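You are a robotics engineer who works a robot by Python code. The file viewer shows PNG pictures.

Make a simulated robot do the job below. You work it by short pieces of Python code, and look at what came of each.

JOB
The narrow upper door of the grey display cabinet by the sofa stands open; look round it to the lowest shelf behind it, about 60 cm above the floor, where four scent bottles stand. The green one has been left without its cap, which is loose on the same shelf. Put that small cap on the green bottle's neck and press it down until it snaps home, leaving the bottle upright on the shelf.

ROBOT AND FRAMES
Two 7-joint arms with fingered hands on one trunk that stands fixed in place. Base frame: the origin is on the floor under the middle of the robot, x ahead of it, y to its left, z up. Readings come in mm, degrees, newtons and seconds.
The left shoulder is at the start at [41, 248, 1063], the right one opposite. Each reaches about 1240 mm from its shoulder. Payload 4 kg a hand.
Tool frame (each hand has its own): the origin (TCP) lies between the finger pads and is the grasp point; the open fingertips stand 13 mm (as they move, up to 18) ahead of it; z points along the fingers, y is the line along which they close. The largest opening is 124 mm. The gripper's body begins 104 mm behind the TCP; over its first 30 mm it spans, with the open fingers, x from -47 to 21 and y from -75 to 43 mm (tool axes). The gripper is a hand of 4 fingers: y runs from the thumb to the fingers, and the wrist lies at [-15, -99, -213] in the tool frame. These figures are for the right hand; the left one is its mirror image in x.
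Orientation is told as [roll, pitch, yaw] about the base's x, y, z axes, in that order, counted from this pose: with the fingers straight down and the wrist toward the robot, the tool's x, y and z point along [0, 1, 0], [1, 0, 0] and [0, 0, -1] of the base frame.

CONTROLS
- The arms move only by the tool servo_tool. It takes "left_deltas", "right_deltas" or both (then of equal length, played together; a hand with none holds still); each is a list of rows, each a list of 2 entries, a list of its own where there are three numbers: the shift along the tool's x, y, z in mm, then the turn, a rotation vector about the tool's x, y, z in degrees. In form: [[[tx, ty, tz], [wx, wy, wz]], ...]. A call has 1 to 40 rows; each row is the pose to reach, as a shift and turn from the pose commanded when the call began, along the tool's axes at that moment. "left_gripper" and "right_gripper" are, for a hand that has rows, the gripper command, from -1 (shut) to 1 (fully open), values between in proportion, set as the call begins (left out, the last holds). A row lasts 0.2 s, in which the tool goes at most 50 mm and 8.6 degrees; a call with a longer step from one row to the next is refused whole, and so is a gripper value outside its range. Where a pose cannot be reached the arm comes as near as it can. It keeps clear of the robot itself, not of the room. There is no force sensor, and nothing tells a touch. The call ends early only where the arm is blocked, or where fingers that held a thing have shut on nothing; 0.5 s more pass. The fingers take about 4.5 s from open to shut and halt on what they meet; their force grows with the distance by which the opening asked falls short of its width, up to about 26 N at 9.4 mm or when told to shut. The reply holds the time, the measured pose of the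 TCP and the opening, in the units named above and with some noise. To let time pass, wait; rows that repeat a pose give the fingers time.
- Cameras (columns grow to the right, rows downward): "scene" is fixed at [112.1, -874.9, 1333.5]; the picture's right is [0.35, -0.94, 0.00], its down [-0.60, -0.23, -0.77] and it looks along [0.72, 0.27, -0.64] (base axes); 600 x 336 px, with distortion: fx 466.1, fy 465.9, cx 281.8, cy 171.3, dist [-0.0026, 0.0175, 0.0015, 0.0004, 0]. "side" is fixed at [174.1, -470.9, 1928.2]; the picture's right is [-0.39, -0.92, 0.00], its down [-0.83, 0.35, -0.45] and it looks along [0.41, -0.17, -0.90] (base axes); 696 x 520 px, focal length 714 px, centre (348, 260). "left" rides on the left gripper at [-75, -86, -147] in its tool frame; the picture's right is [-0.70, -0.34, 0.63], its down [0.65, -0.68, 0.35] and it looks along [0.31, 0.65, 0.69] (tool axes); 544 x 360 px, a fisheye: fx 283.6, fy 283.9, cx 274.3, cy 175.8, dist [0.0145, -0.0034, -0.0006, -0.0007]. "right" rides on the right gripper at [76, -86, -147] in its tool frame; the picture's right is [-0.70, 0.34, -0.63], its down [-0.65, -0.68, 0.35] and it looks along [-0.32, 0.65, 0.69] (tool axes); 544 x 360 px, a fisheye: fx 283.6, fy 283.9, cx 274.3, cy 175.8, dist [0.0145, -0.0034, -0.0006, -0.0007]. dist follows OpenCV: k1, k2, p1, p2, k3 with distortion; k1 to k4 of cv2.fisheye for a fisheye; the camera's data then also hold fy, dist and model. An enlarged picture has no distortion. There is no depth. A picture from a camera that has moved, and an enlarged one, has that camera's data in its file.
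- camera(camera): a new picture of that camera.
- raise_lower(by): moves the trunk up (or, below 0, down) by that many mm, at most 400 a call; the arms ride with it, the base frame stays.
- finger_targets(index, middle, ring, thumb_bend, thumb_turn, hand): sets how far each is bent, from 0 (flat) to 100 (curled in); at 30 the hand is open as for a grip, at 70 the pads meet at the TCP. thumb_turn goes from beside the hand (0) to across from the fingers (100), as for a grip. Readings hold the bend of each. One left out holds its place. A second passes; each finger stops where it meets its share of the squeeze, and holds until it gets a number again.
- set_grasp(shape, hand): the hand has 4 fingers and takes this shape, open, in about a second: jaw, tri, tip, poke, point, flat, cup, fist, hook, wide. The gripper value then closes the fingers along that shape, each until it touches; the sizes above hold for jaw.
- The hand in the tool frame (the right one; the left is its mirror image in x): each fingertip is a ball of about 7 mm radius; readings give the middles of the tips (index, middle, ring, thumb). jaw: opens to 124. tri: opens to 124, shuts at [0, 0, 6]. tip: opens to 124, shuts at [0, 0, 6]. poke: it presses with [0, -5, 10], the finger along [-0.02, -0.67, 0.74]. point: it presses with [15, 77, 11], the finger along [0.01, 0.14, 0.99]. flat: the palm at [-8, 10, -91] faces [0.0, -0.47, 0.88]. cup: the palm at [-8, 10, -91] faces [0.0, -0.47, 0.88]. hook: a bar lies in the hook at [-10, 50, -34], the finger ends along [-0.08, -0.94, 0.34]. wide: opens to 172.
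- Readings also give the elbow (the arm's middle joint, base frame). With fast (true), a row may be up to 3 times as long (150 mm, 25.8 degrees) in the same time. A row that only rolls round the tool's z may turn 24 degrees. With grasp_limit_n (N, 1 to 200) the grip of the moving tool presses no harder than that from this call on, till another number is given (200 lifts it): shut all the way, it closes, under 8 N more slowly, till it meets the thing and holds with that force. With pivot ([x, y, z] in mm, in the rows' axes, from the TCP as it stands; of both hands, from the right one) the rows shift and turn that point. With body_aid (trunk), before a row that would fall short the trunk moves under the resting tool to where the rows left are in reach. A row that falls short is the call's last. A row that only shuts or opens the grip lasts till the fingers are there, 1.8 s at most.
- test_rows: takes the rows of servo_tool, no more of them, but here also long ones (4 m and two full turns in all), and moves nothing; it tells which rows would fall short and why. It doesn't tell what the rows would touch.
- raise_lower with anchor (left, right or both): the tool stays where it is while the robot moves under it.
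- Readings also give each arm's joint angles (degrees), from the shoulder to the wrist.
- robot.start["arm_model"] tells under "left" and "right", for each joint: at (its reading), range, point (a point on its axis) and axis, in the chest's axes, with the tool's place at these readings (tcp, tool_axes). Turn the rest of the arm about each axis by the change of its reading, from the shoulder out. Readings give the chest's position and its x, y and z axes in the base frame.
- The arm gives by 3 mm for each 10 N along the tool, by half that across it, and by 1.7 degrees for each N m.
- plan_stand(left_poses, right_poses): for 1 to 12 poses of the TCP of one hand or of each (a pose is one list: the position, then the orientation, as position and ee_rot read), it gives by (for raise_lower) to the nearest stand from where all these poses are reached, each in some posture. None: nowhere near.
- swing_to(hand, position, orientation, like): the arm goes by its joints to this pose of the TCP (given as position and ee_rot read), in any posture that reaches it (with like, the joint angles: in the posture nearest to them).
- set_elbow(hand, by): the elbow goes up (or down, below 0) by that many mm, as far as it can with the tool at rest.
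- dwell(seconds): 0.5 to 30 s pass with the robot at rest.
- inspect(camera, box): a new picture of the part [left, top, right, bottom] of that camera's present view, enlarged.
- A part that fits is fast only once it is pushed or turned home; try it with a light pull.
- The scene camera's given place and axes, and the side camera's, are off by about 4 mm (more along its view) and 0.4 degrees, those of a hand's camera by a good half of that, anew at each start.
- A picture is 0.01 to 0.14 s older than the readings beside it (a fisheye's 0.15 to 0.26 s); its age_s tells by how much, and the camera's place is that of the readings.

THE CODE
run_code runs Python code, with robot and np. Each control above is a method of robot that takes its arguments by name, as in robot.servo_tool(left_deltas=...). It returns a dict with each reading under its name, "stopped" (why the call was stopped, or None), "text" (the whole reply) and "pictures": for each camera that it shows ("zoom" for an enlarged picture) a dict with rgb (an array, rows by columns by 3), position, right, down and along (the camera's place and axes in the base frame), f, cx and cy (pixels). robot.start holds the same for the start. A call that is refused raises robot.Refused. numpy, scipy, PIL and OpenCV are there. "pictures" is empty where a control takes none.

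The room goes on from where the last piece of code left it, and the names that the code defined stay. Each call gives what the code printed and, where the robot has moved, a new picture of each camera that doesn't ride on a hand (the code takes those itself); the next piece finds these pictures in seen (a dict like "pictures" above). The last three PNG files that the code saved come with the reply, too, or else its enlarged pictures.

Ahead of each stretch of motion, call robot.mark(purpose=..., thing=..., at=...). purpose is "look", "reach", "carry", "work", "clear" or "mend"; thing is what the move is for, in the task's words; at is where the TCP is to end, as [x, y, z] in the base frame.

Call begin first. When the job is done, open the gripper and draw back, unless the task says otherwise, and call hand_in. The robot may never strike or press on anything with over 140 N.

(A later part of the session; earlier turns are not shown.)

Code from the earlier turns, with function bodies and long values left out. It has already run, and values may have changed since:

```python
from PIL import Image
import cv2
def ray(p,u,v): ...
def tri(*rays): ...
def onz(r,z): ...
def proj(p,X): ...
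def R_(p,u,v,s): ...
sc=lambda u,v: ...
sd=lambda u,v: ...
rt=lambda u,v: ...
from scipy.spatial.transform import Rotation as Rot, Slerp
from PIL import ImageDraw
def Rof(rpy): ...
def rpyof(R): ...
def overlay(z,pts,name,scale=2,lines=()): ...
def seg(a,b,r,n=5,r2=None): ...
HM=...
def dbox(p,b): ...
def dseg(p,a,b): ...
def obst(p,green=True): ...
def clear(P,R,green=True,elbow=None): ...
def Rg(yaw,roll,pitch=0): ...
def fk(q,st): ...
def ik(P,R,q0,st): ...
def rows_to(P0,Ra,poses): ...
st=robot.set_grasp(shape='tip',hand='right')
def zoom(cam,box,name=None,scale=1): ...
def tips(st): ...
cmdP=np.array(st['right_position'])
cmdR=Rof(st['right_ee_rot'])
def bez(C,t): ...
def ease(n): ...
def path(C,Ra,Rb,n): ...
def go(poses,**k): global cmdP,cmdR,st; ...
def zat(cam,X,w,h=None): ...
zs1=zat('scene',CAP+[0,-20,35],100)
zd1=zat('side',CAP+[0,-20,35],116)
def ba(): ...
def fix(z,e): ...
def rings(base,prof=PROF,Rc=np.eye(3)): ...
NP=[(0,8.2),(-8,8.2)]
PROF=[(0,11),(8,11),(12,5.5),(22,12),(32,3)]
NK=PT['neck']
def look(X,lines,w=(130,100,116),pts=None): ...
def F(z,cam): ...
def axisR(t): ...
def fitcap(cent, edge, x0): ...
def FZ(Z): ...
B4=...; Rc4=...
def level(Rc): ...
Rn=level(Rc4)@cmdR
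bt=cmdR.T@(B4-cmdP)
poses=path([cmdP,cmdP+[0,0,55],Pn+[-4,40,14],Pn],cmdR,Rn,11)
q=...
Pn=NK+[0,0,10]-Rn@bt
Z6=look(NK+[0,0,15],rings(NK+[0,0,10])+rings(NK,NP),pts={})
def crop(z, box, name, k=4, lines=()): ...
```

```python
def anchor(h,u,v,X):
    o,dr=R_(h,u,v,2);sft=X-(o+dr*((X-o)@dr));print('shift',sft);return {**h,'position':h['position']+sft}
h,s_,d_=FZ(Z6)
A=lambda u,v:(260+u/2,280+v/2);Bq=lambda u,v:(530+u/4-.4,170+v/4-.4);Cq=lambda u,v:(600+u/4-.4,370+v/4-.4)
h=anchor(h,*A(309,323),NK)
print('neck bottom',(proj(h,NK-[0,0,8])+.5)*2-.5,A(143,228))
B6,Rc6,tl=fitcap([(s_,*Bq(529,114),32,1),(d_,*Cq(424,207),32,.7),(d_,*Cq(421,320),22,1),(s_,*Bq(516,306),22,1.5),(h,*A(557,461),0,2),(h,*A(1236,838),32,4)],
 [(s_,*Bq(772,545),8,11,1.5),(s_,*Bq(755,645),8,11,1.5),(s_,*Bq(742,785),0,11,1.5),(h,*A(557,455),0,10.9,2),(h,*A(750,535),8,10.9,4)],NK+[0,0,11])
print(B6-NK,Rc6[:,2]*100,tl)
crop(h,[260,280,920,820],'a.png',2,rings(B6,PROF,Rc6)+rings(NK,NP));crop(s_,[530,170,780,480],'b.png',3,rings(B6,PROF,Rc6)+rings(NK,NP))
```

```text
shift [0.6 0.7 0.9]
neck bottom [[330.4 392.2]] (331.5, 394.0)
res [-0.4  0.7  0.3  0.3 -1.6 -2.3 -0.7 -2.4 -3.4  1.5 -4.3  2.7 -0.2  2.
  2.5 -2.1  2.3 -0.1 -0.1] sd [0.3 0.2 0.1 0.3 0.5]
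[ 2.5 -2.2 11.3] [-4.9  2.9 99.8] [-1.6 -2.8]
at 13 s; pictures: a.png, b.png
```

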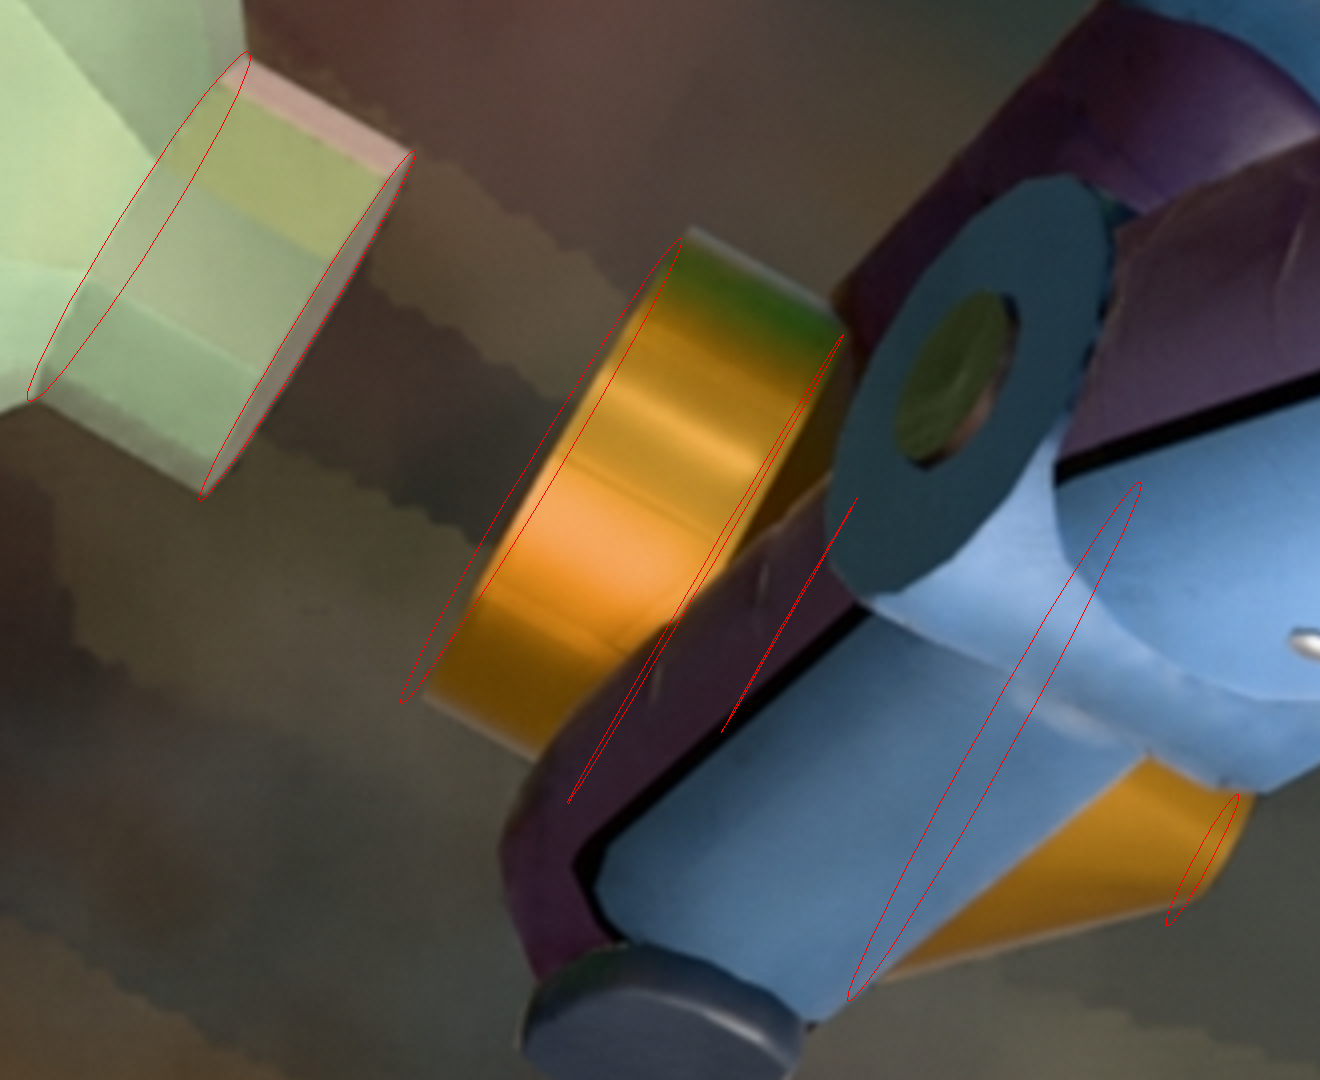

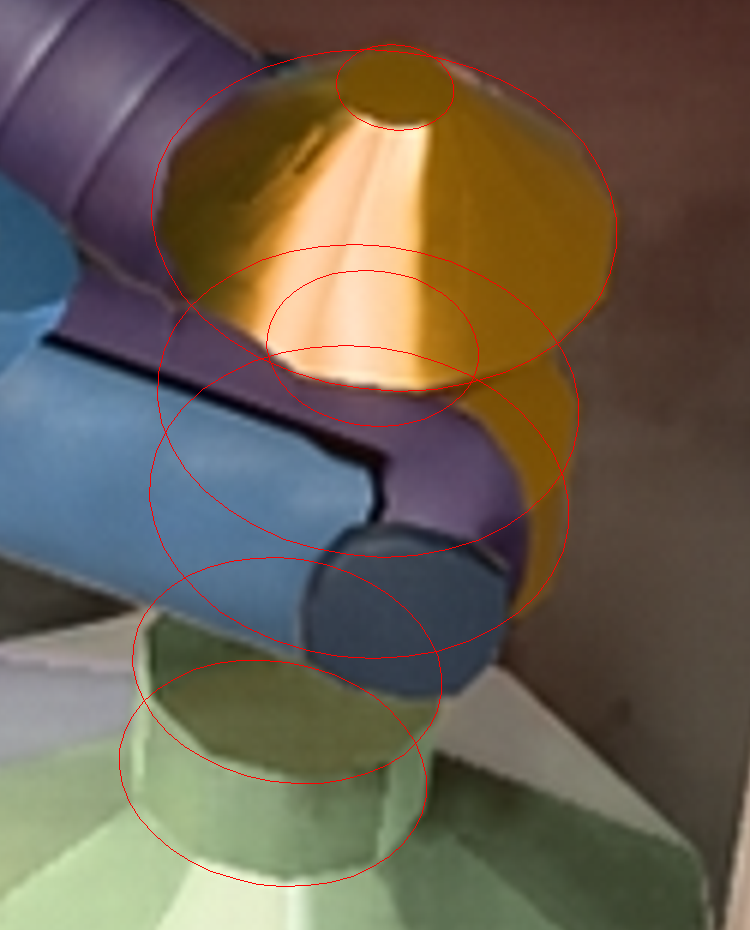

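```python
import time
time.sleep(0.6)
Z7=look(NK+[0,0,15],[],pts={})
print([ (z['cx'],z['cy'],z['age_s'],z['position']) for z in Z7]);print([ (z['cx'],z['cy'],z['age_s'],z['position']) for z in Z6])
crop(Z7[0],[260,280,920,820],'a.png',2);crop(Z7[1],[530,170,780,480],'b.png');crop(Z7[2],[600,370,830,620],'c.png')
```

```text
[(436.1, 12.9, 0.188, array([ 577.4, -668.5,  690.6])), (-103.6, -134.1, 0.038, array([ 112.1, -874.9, 1333.5])), (132.8, 310.8, 0.013, array([ 174.1, -470.9, 1928.2]))]
[(436.1, 12.9, 0.188, array([ 577.4, -668.5,  690.6])), (-103.6, -134.1, 0.038, array([ 112.1, -874.9, 1333.5])), (132.8, 310.8, 0.013, array([ 174.1, -470.9, 1928.2]))]
at 13 s; pictures: a.png, b.png, c.png
```

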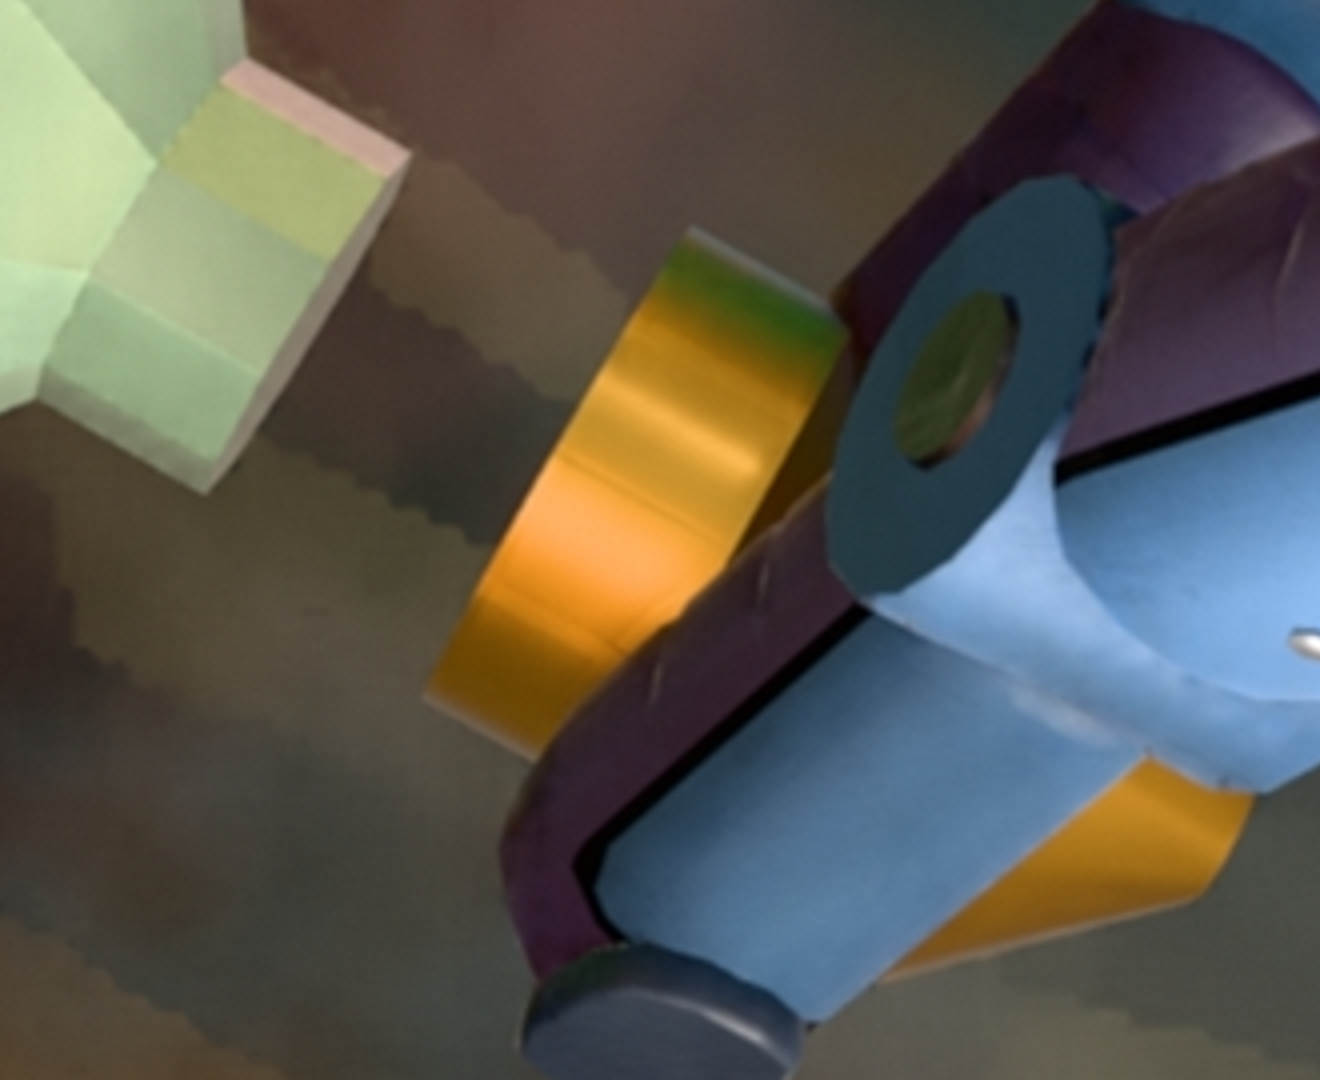

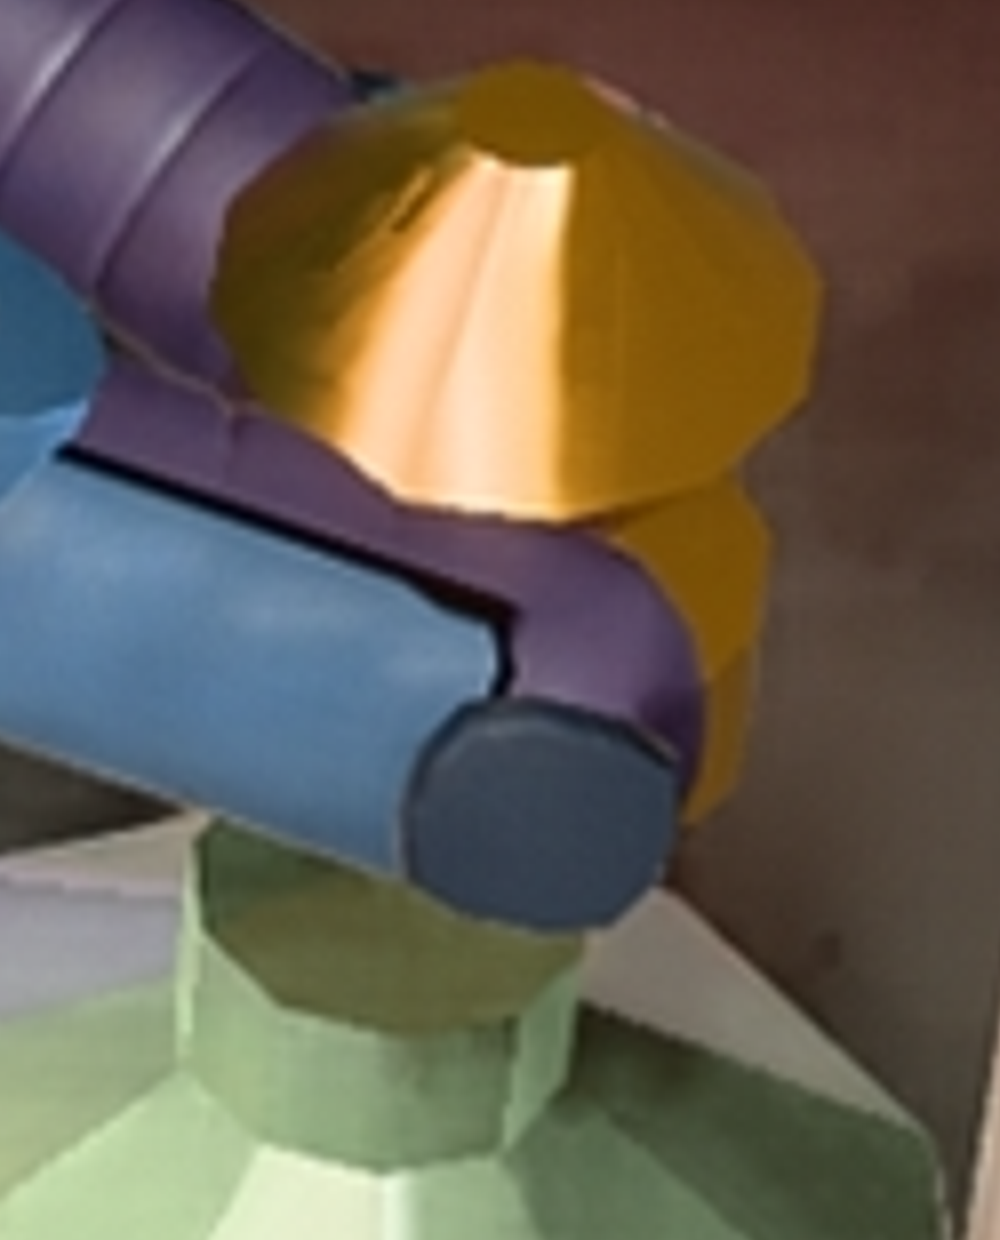

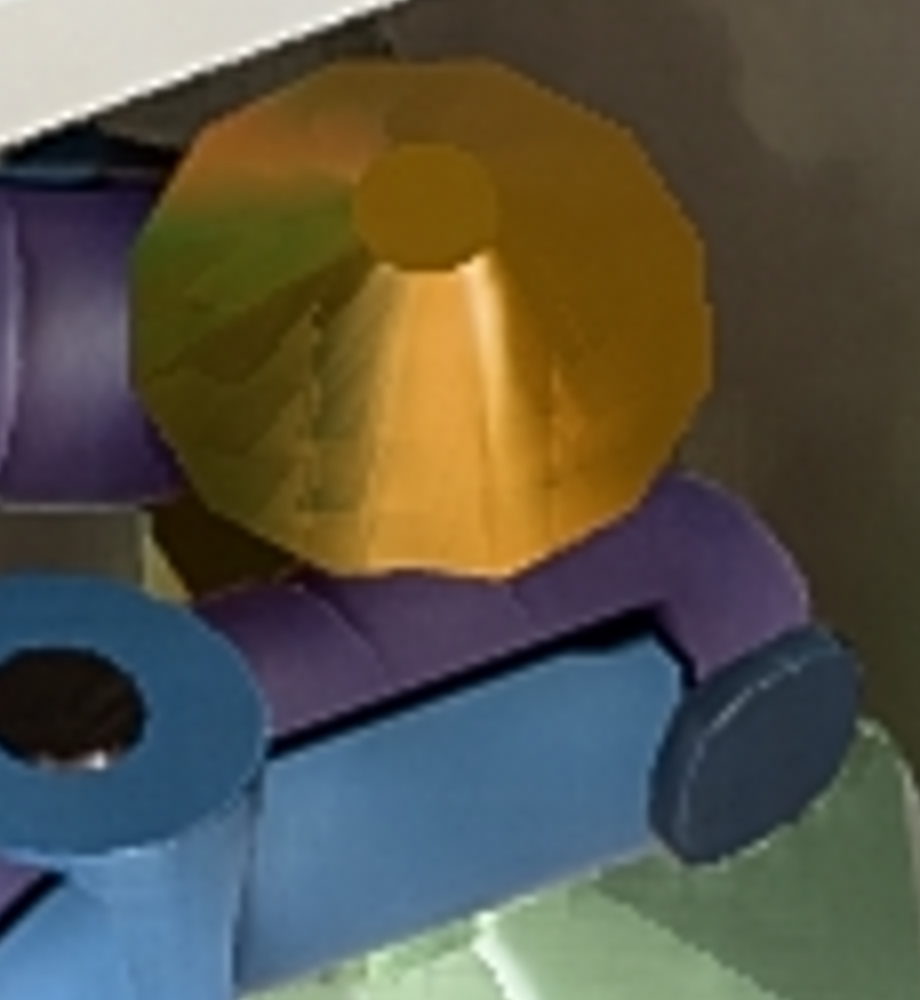

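```python
def place(Bnow,axis,Bgoal,n):
    a=np.array(axis,float);a/=np.linalg.norm(a)
    L=level(np.stack([a,a,a],1)) if a[2]<.999999 else np.eye(3)
    Pg=Bgoal-L@(Bnow-cmdP)
    return path([cmdP,cmdP+(Pg-cmdP)*[.9,.9,.5],Pg],cmdR,L@cmdR,n)
go(place(NK+[1.9,-2.1,11.5],[-.03,.027,1],NK+[0,0,2],5))
Z8=look(NK+[0,0,15],[],pts={});st8=st
def crops(Z,L=()):
    h,s_,d_=FZ(Z)
    crop(h,[220,240,880,780],'a.png',2,L);crop(s_,[510,190,760,500],'b.png',4,L);crop(d_,[590,390,820,640],'c.png',4,L)
crops(Z8,rings(NK+[0,0,2])+rings(NK,NP))
```

```text
stopped None cmd [ 727.6 -772.   694. ] [-66.9   3.3  27.7]
clock 13.9
right_position [726.9, -772.6, 695.2]
right_ee_rot [-67.2, 3.4, 27.8]
right_grip_width 10.1
right_bend [70.0, 98.0, 100.0, 64.0, 100.0]
right_fingertips [[-0.9, 7.4, 5.8], [-9.2, -2.8, -67.5], [-24.0, -5.3, -79.2], [0.8, -17.3, 7.0]]
right_joint angles [33.2, 79.9, -46.2, 100.6, -5.1, -40.2, 17.6]
right_elbow [112.1, -752.3, 968.1]
chest position [7.4, -4.5, 1067.8]
left_position [837.7, -86.6, 922.7]
at 14 s; pictures: scene, side, a.png, b.png, c.png
```

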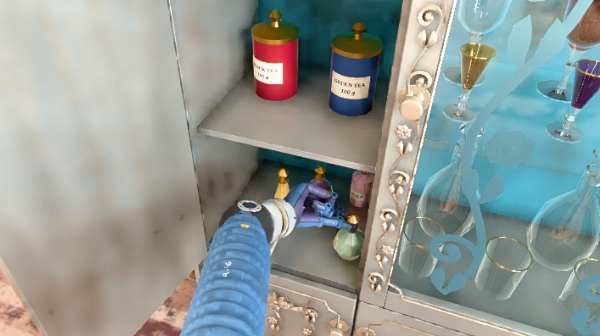

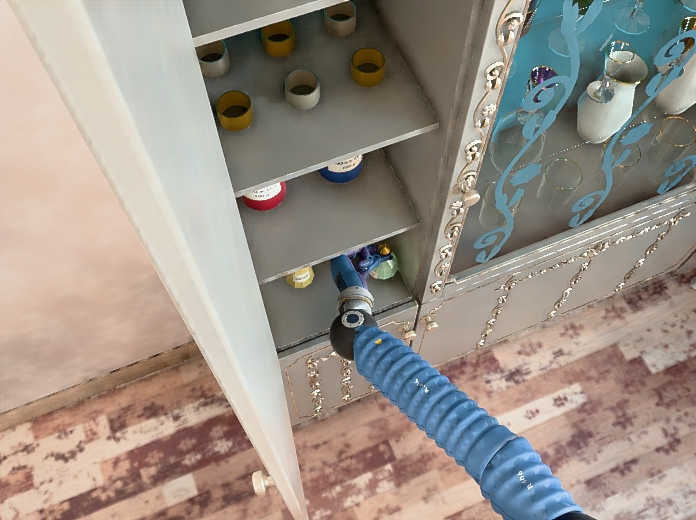

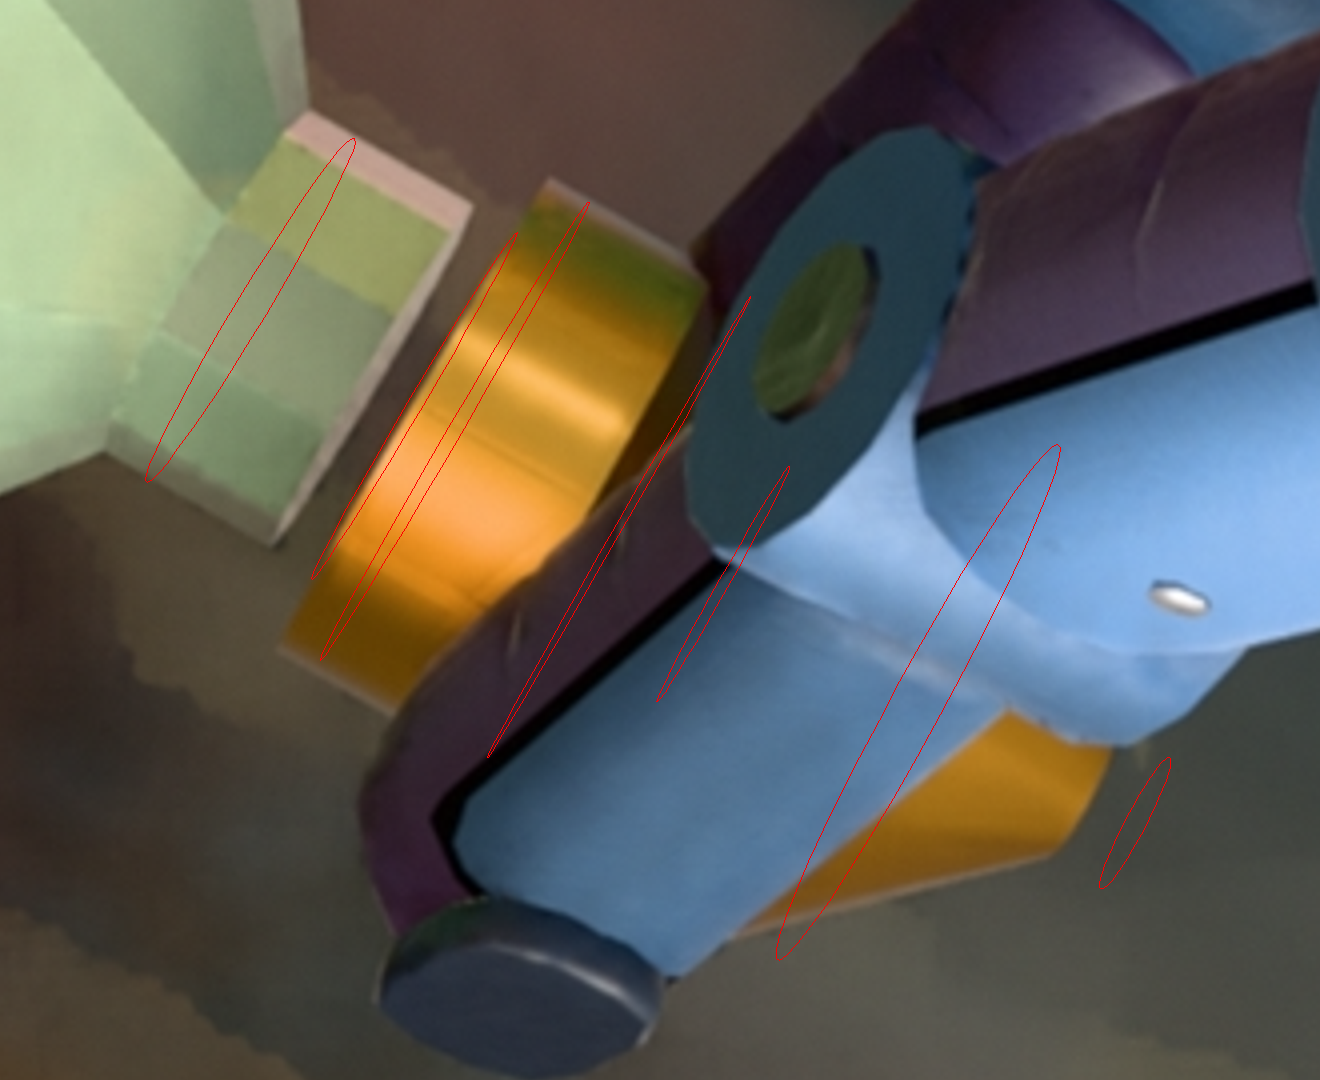

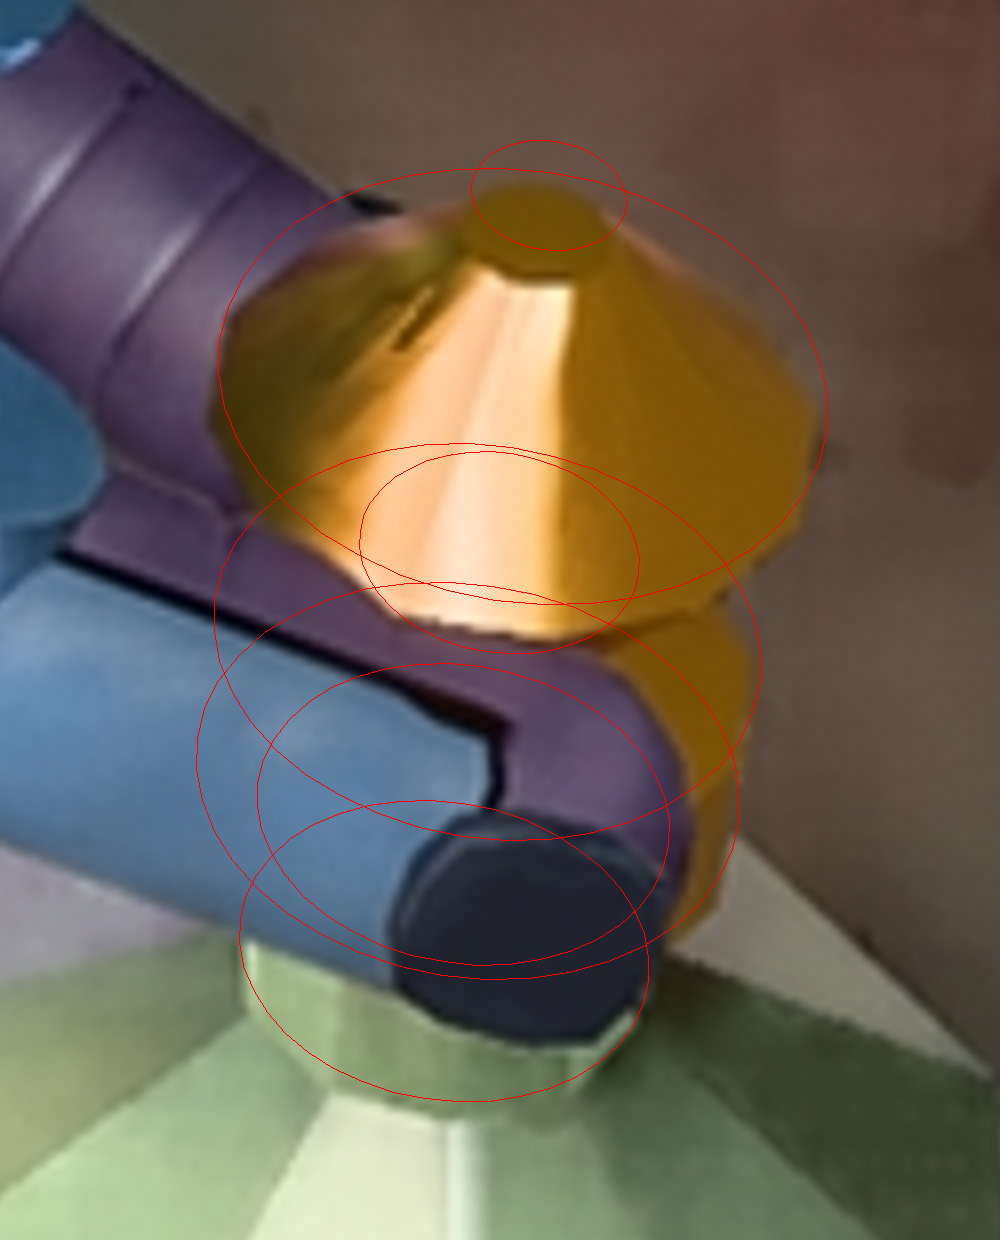

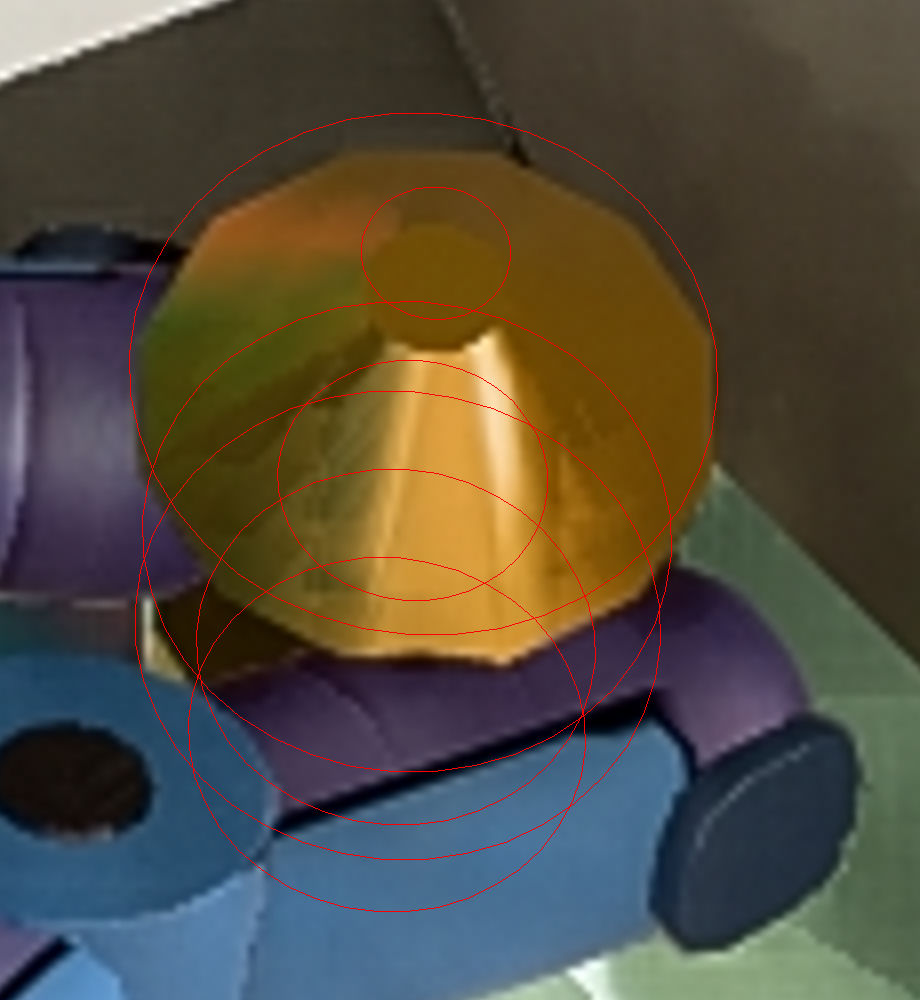

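```python
def grad(rgb):
    g=cv2.GaussianBlur(cv2.resize(rgb,None,fx=2,fy=2,interpolation=cv2.INTER_CUBIC).astype(np.float32),(0,0),1.5)
    return np.sqrt((cv2.Sobel(g,-1,1,0)**2+cv2.Sobel(g,-1,0,1)**2).sum(2))
def shift(ref,z,box):
    # box in ref 2x px; returns shift (2x px) of content in z against its nominal place
    a=grad(ref['rgb'])[box[1]:box[3],box[0]:box[2]];b=grad(z['rgb'])
    uc,vc=(box[0]+box[2])/2,(box[1]+box[3])/2
    o,dr=R_(ref,uc,vc,2);e=(proj(z,o+1000*dr)[0]+.5)*2-.5-[uc-box[0],vc-box[1]]
    x0,y0=max(int(e[0])-40,0),max(int(e[1])-40,0)
    m=cv2.matchTemplate(b[y0:y0+a.shape[0]+80,x0:x0+a.shape[1]+80],a,cv2.TM_CCOEFF_NORMED)
    _,mx,_,loc=cv2.minMaxLoc(m);return np.array(loc)+[x0,y0]-e,round(mx,2)
def reg(Z):
    h,s_,d_=FZ(Z)
    a=shift(zs1,Z[1],[760,340,1040,470]);b=shift(zd1,Z[2],[900,420,1100,590])
    print('bottle',a,b,'cabinet',shift(zs1,Z[1],[1090,100,1195,420]),shift(zd1,Z[2],[700,10,1200,200]))
    return h,{**s_,'cx':s_['cx']+a[0][0]/2,'cy':s_['cy']+a[0][1]/2},{**d_,'cx':d_['cx']+b[0][0]/2,'cy':d_['cy']+b[0][1]/2}
h,s_,d_=reg(Z6);t=tri(R_(s_,*Bq(529,114),2),R_(d_,*Cq(424,207),2));print('before',t[0]-NK,t[1])
A=lambda u,v:(220+u/2,240+v/2);Bq=lambda u,v:(510+u/4-.4,190+v/4-.4);Cq=lambda u,v:(590+u/4-.4,390+v/4-.4)
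h,s_,d_=reg(Z8);h=anchor(h,*A(373,376),NK)
t=tri(R_(s_,*Bq(536,233),2),R_(d_,*Cq(437,288),2),R_(h,*A(1091,793),2));print('top now',t[0]-NK,t[1])
B8,Rc8,tl=fitcap([(s_,*Bq(536,233),32,1),(d_,*Cq(437,288),32,1),(d_,*Cq(426,408),22,1),(s_,*Bq(514,423),22,1.5),(h,*A(414,414),0,2),(h,*A(1091,793),32,4)],
 [(s_,*Bq(758,665),8,11,1.5),(s_,*Bq(740,765),8,11,1.5),(s_,*Bq(720,900),0,11,1.5)],NK+[0,0,2])
print(B8-NK,Rc8[:,2]*100)
```

```text
bottle (array([ 1.2, -0. ]), 0.96) (array([-0.2, -0.3]), 0.98) cabinet (array([ 1.5, -6.2]), 0.98) (array([ 34.8, -13.3]), 0.94)
before [ 0.6 -1.1 43.7] [0.0, 0.0]
bottle (array([-1.8,  6. ]), 0.92) (array([2.8, 7.7]), 0.98) cabinet (array([ 1.5, -6.2]), 0.98) (array([ 34.8, -13.3]), 0.96)
shift [ 0.  -0.1  2.1]
top now [-0.2  0.2 34.7] [0.3, 0.2, 0.1]
res [-0.3 -1.1  0.6  0.8  1.7  0.3 -0.4 -1.7 -0.1 -0.3 -1.3 -1.6  0.2  0.4
 -0.3 -0.   0. ] sd [0.3 0.2 0.1 0.4 0.6]
[-0.6 -0.1  2.3] [  2.3   1.2 100. ]
at 14 s; pictures: none, as the robot has not moved
```

```python
Pset=cmdP.copy()
robot.mark(purpose='work',thing='small cap on the green bottle',at=(cmdP-[0,0,7]).tolist())
go(path([cmdP,cmdP-[0,0,7]],cmdR,cmdR,6))
Z9=look(NK+[0,0,15],[],pts={});st9=st
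_=reg(Z9);print(st['text'][-400:])
```

```text
stopped None cmd [ 727.6 -772.   687. ] [-66.9   3.3  27.7]
clock 15.5
right_position [726.5, -772.1, 693.3]
right_ee_rot [-67.4, 3.3, 27.8]
right_grip_width 8.8
right_bend [70.0, 99.0, 100.0, 64.0, 100.0]
right_fingertips [[-0.7, 6.7, 5.0], [-8.7, -3.6, -69.1], [-24.0, -5.3, -79.2], [-0.7, -15.4, 6.4]]
right_joint angles [32.9, 79.6, -46.1, 100.4, -5.8, -40.2, 18.0]
right_elbow [113.9, -756.4, 965.8]
chest position [6.1, -4.4, 1067.4]
left_position [837.6, -86.6, 922.3]
bottle (array([-1.8,  6. ]), 0.93) (array([2.8, 7.7]), 0.98) cabinet (array([ 1.5, -5.2]), 0.98) (array([ 34.8, -13.3]), 0.97)
0], [-8.7, -3.6, -69.1], [-24.0, -5.3, -79.2], [-0.7, -15.4, 6.4]]
right_joint angles: [32.9, 79.6, -46.1, 100.4, -5.8, -40.2, 18.0]
right_elbow: [113.9, -756.4, 965.8]
right joints allow a turn about the tool's z of: [360.0, -210.0]
trunk travel left (down, up): [-227.0, 251.0]
chest position: [6.1, -4.4, 1067.4]
chest axes: [[0.988, 0.0005, -0.1546], [0.0, 1.0, 0.0036], [0.1546, -0.0036, 0.988]]
at 15 s; pictures: scene, side, a.png, b.png, c.png
```

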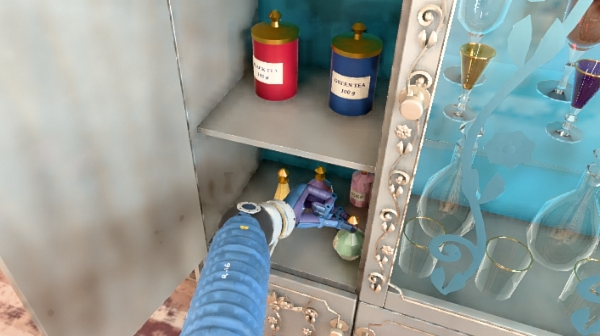

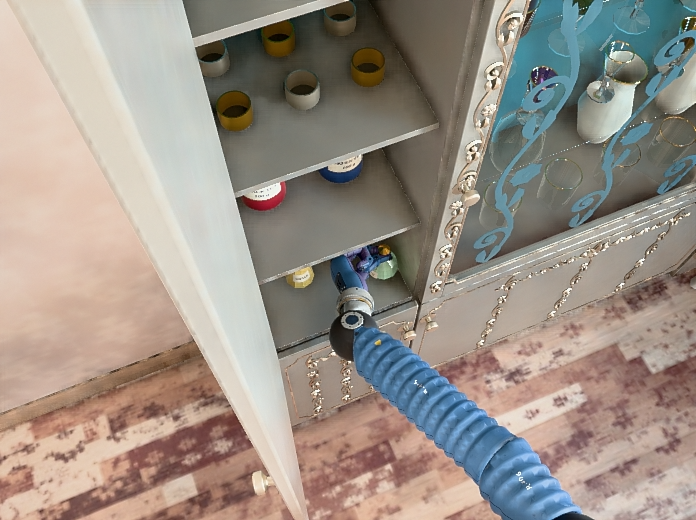

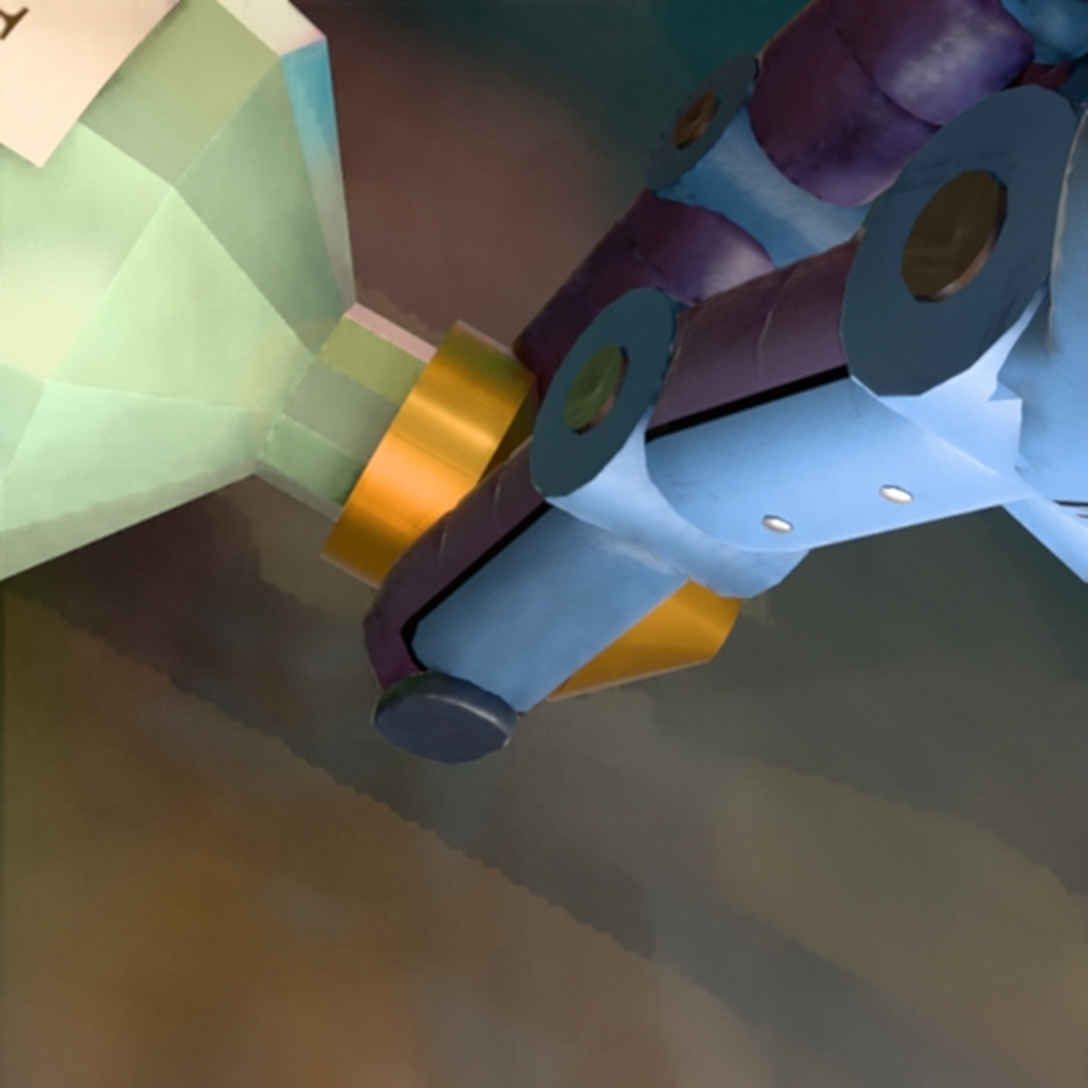

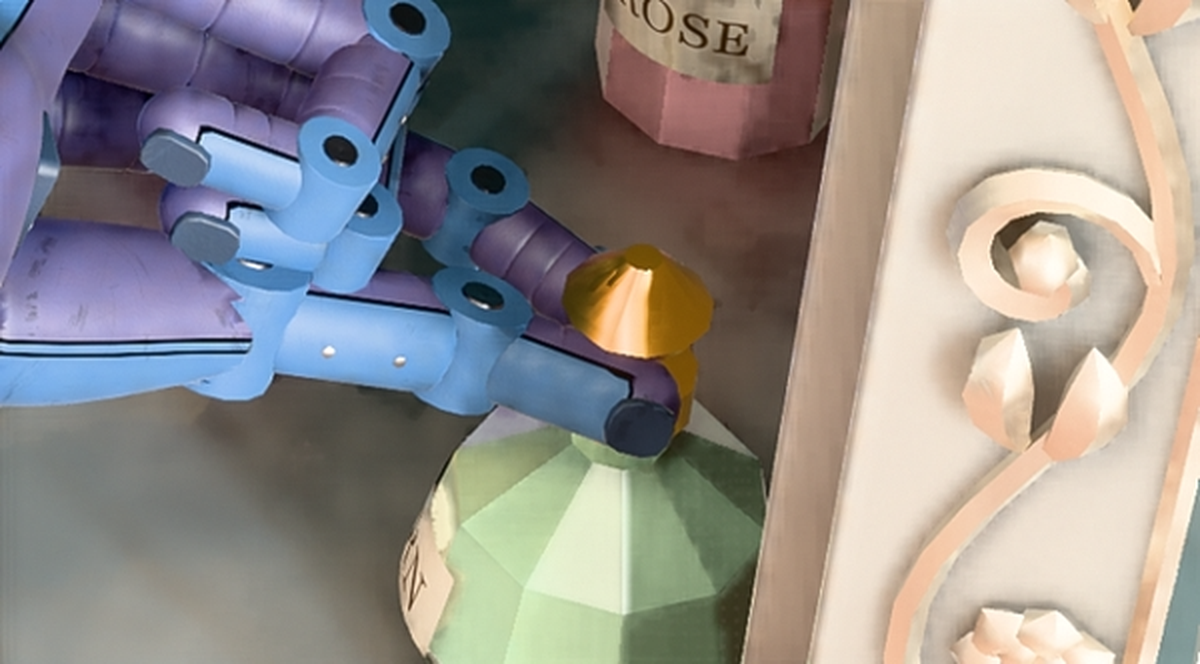

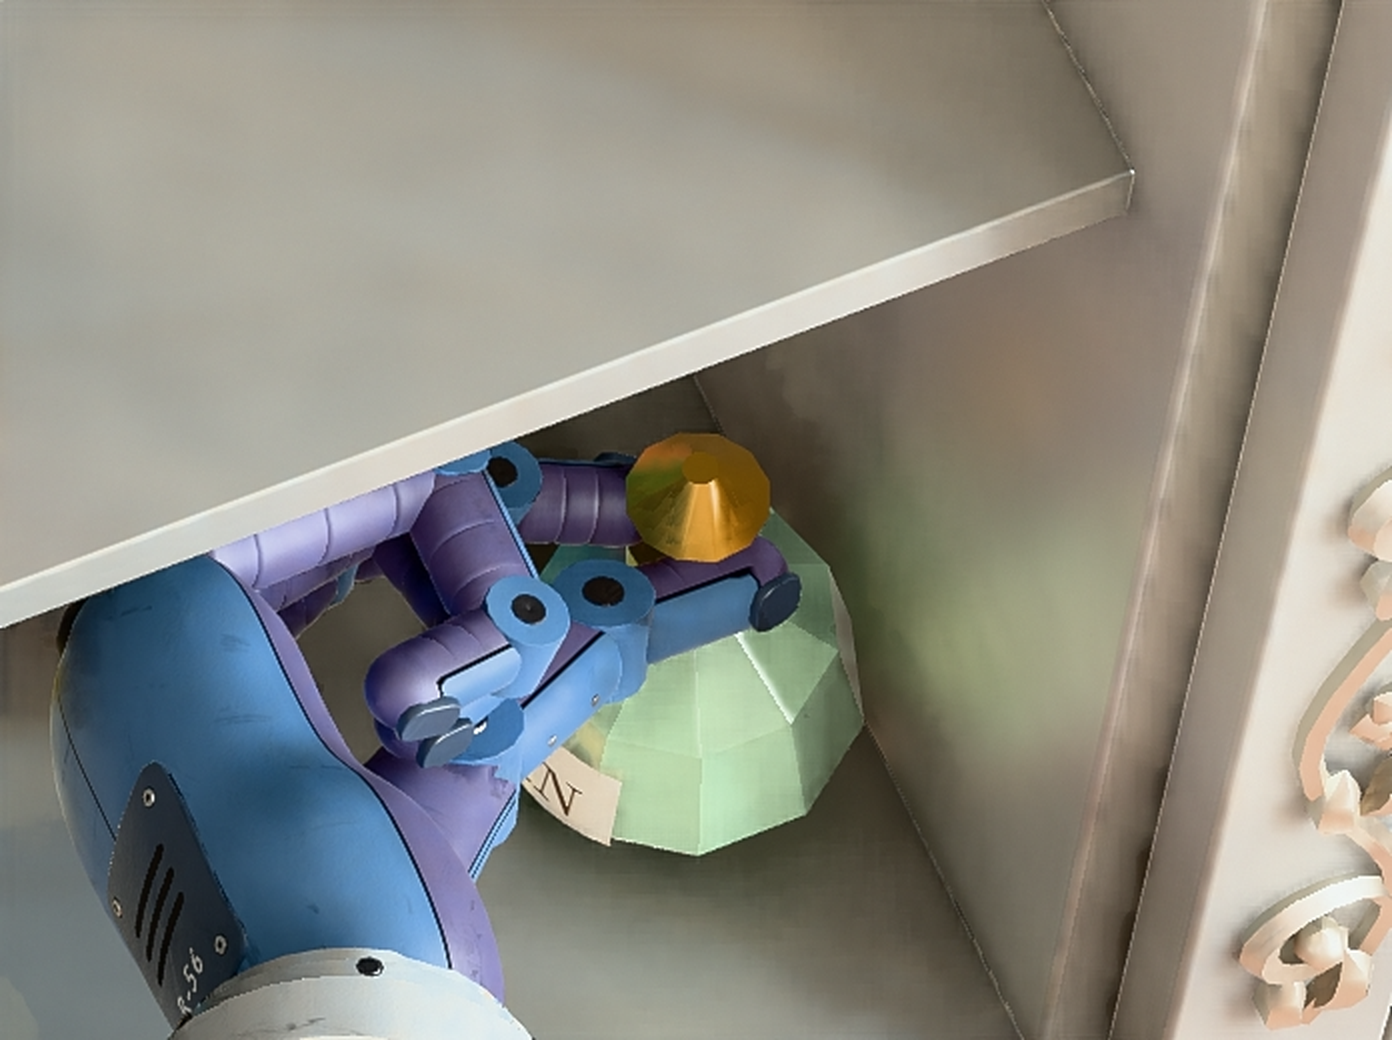

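```python
robot.mark(purpose='work',thing='small cap on the green bottle',at=(Pset+[0,0,2]).tolist())
pa=Pset-[0,0,10];pb=Pset+[0,0,2]
go(path([cmdP,pa],cmdR,cmdR,3)+[(pa,cmdR)]+path([pa,pb],cmdR,cmdR,7))
Z10=look(NK+[0,0,15],[],pts={});st10=st
_=reg(Z10)
```

```text
stopped None cmd [ 727.6 -772.   696. ] [-66.9   3.3  27.7]
clock 18.0
right_position [728.7, -772.1, 698.6]
right_ee_rot [-67.0, 3.2, 27.8]
right_grip_width 9.7
right_bend [70.0, 100.0, 100.0, 64.0, 100.0]
right_fingertips [[-0.1, 8.6, 4.6], [-7.9, -5.0, -70.1], [-24.0, -5.3, -79.2], [3.1, -16.9, 6.7]]
right_joint angles [33.3, 80.0, -46.0, 100.7, -4.4, -40.2, 17.1]
right_elbow [114.3, -758.1, 970.9]
chest position [7.1, -5.0, 1068.5]
left_position [837.7, -86.6, 923.0]
bottle (array([-26.8, -18. ]), 0.41) (array([-40.2,   0.7]), 0.47) cabinet (array([ 1.5, -6.2]), 0.98) (array([ 34.8, -13.3]), 0.96)
at 18 s; pictures: scene, side, a.png, b.png, c.png
```

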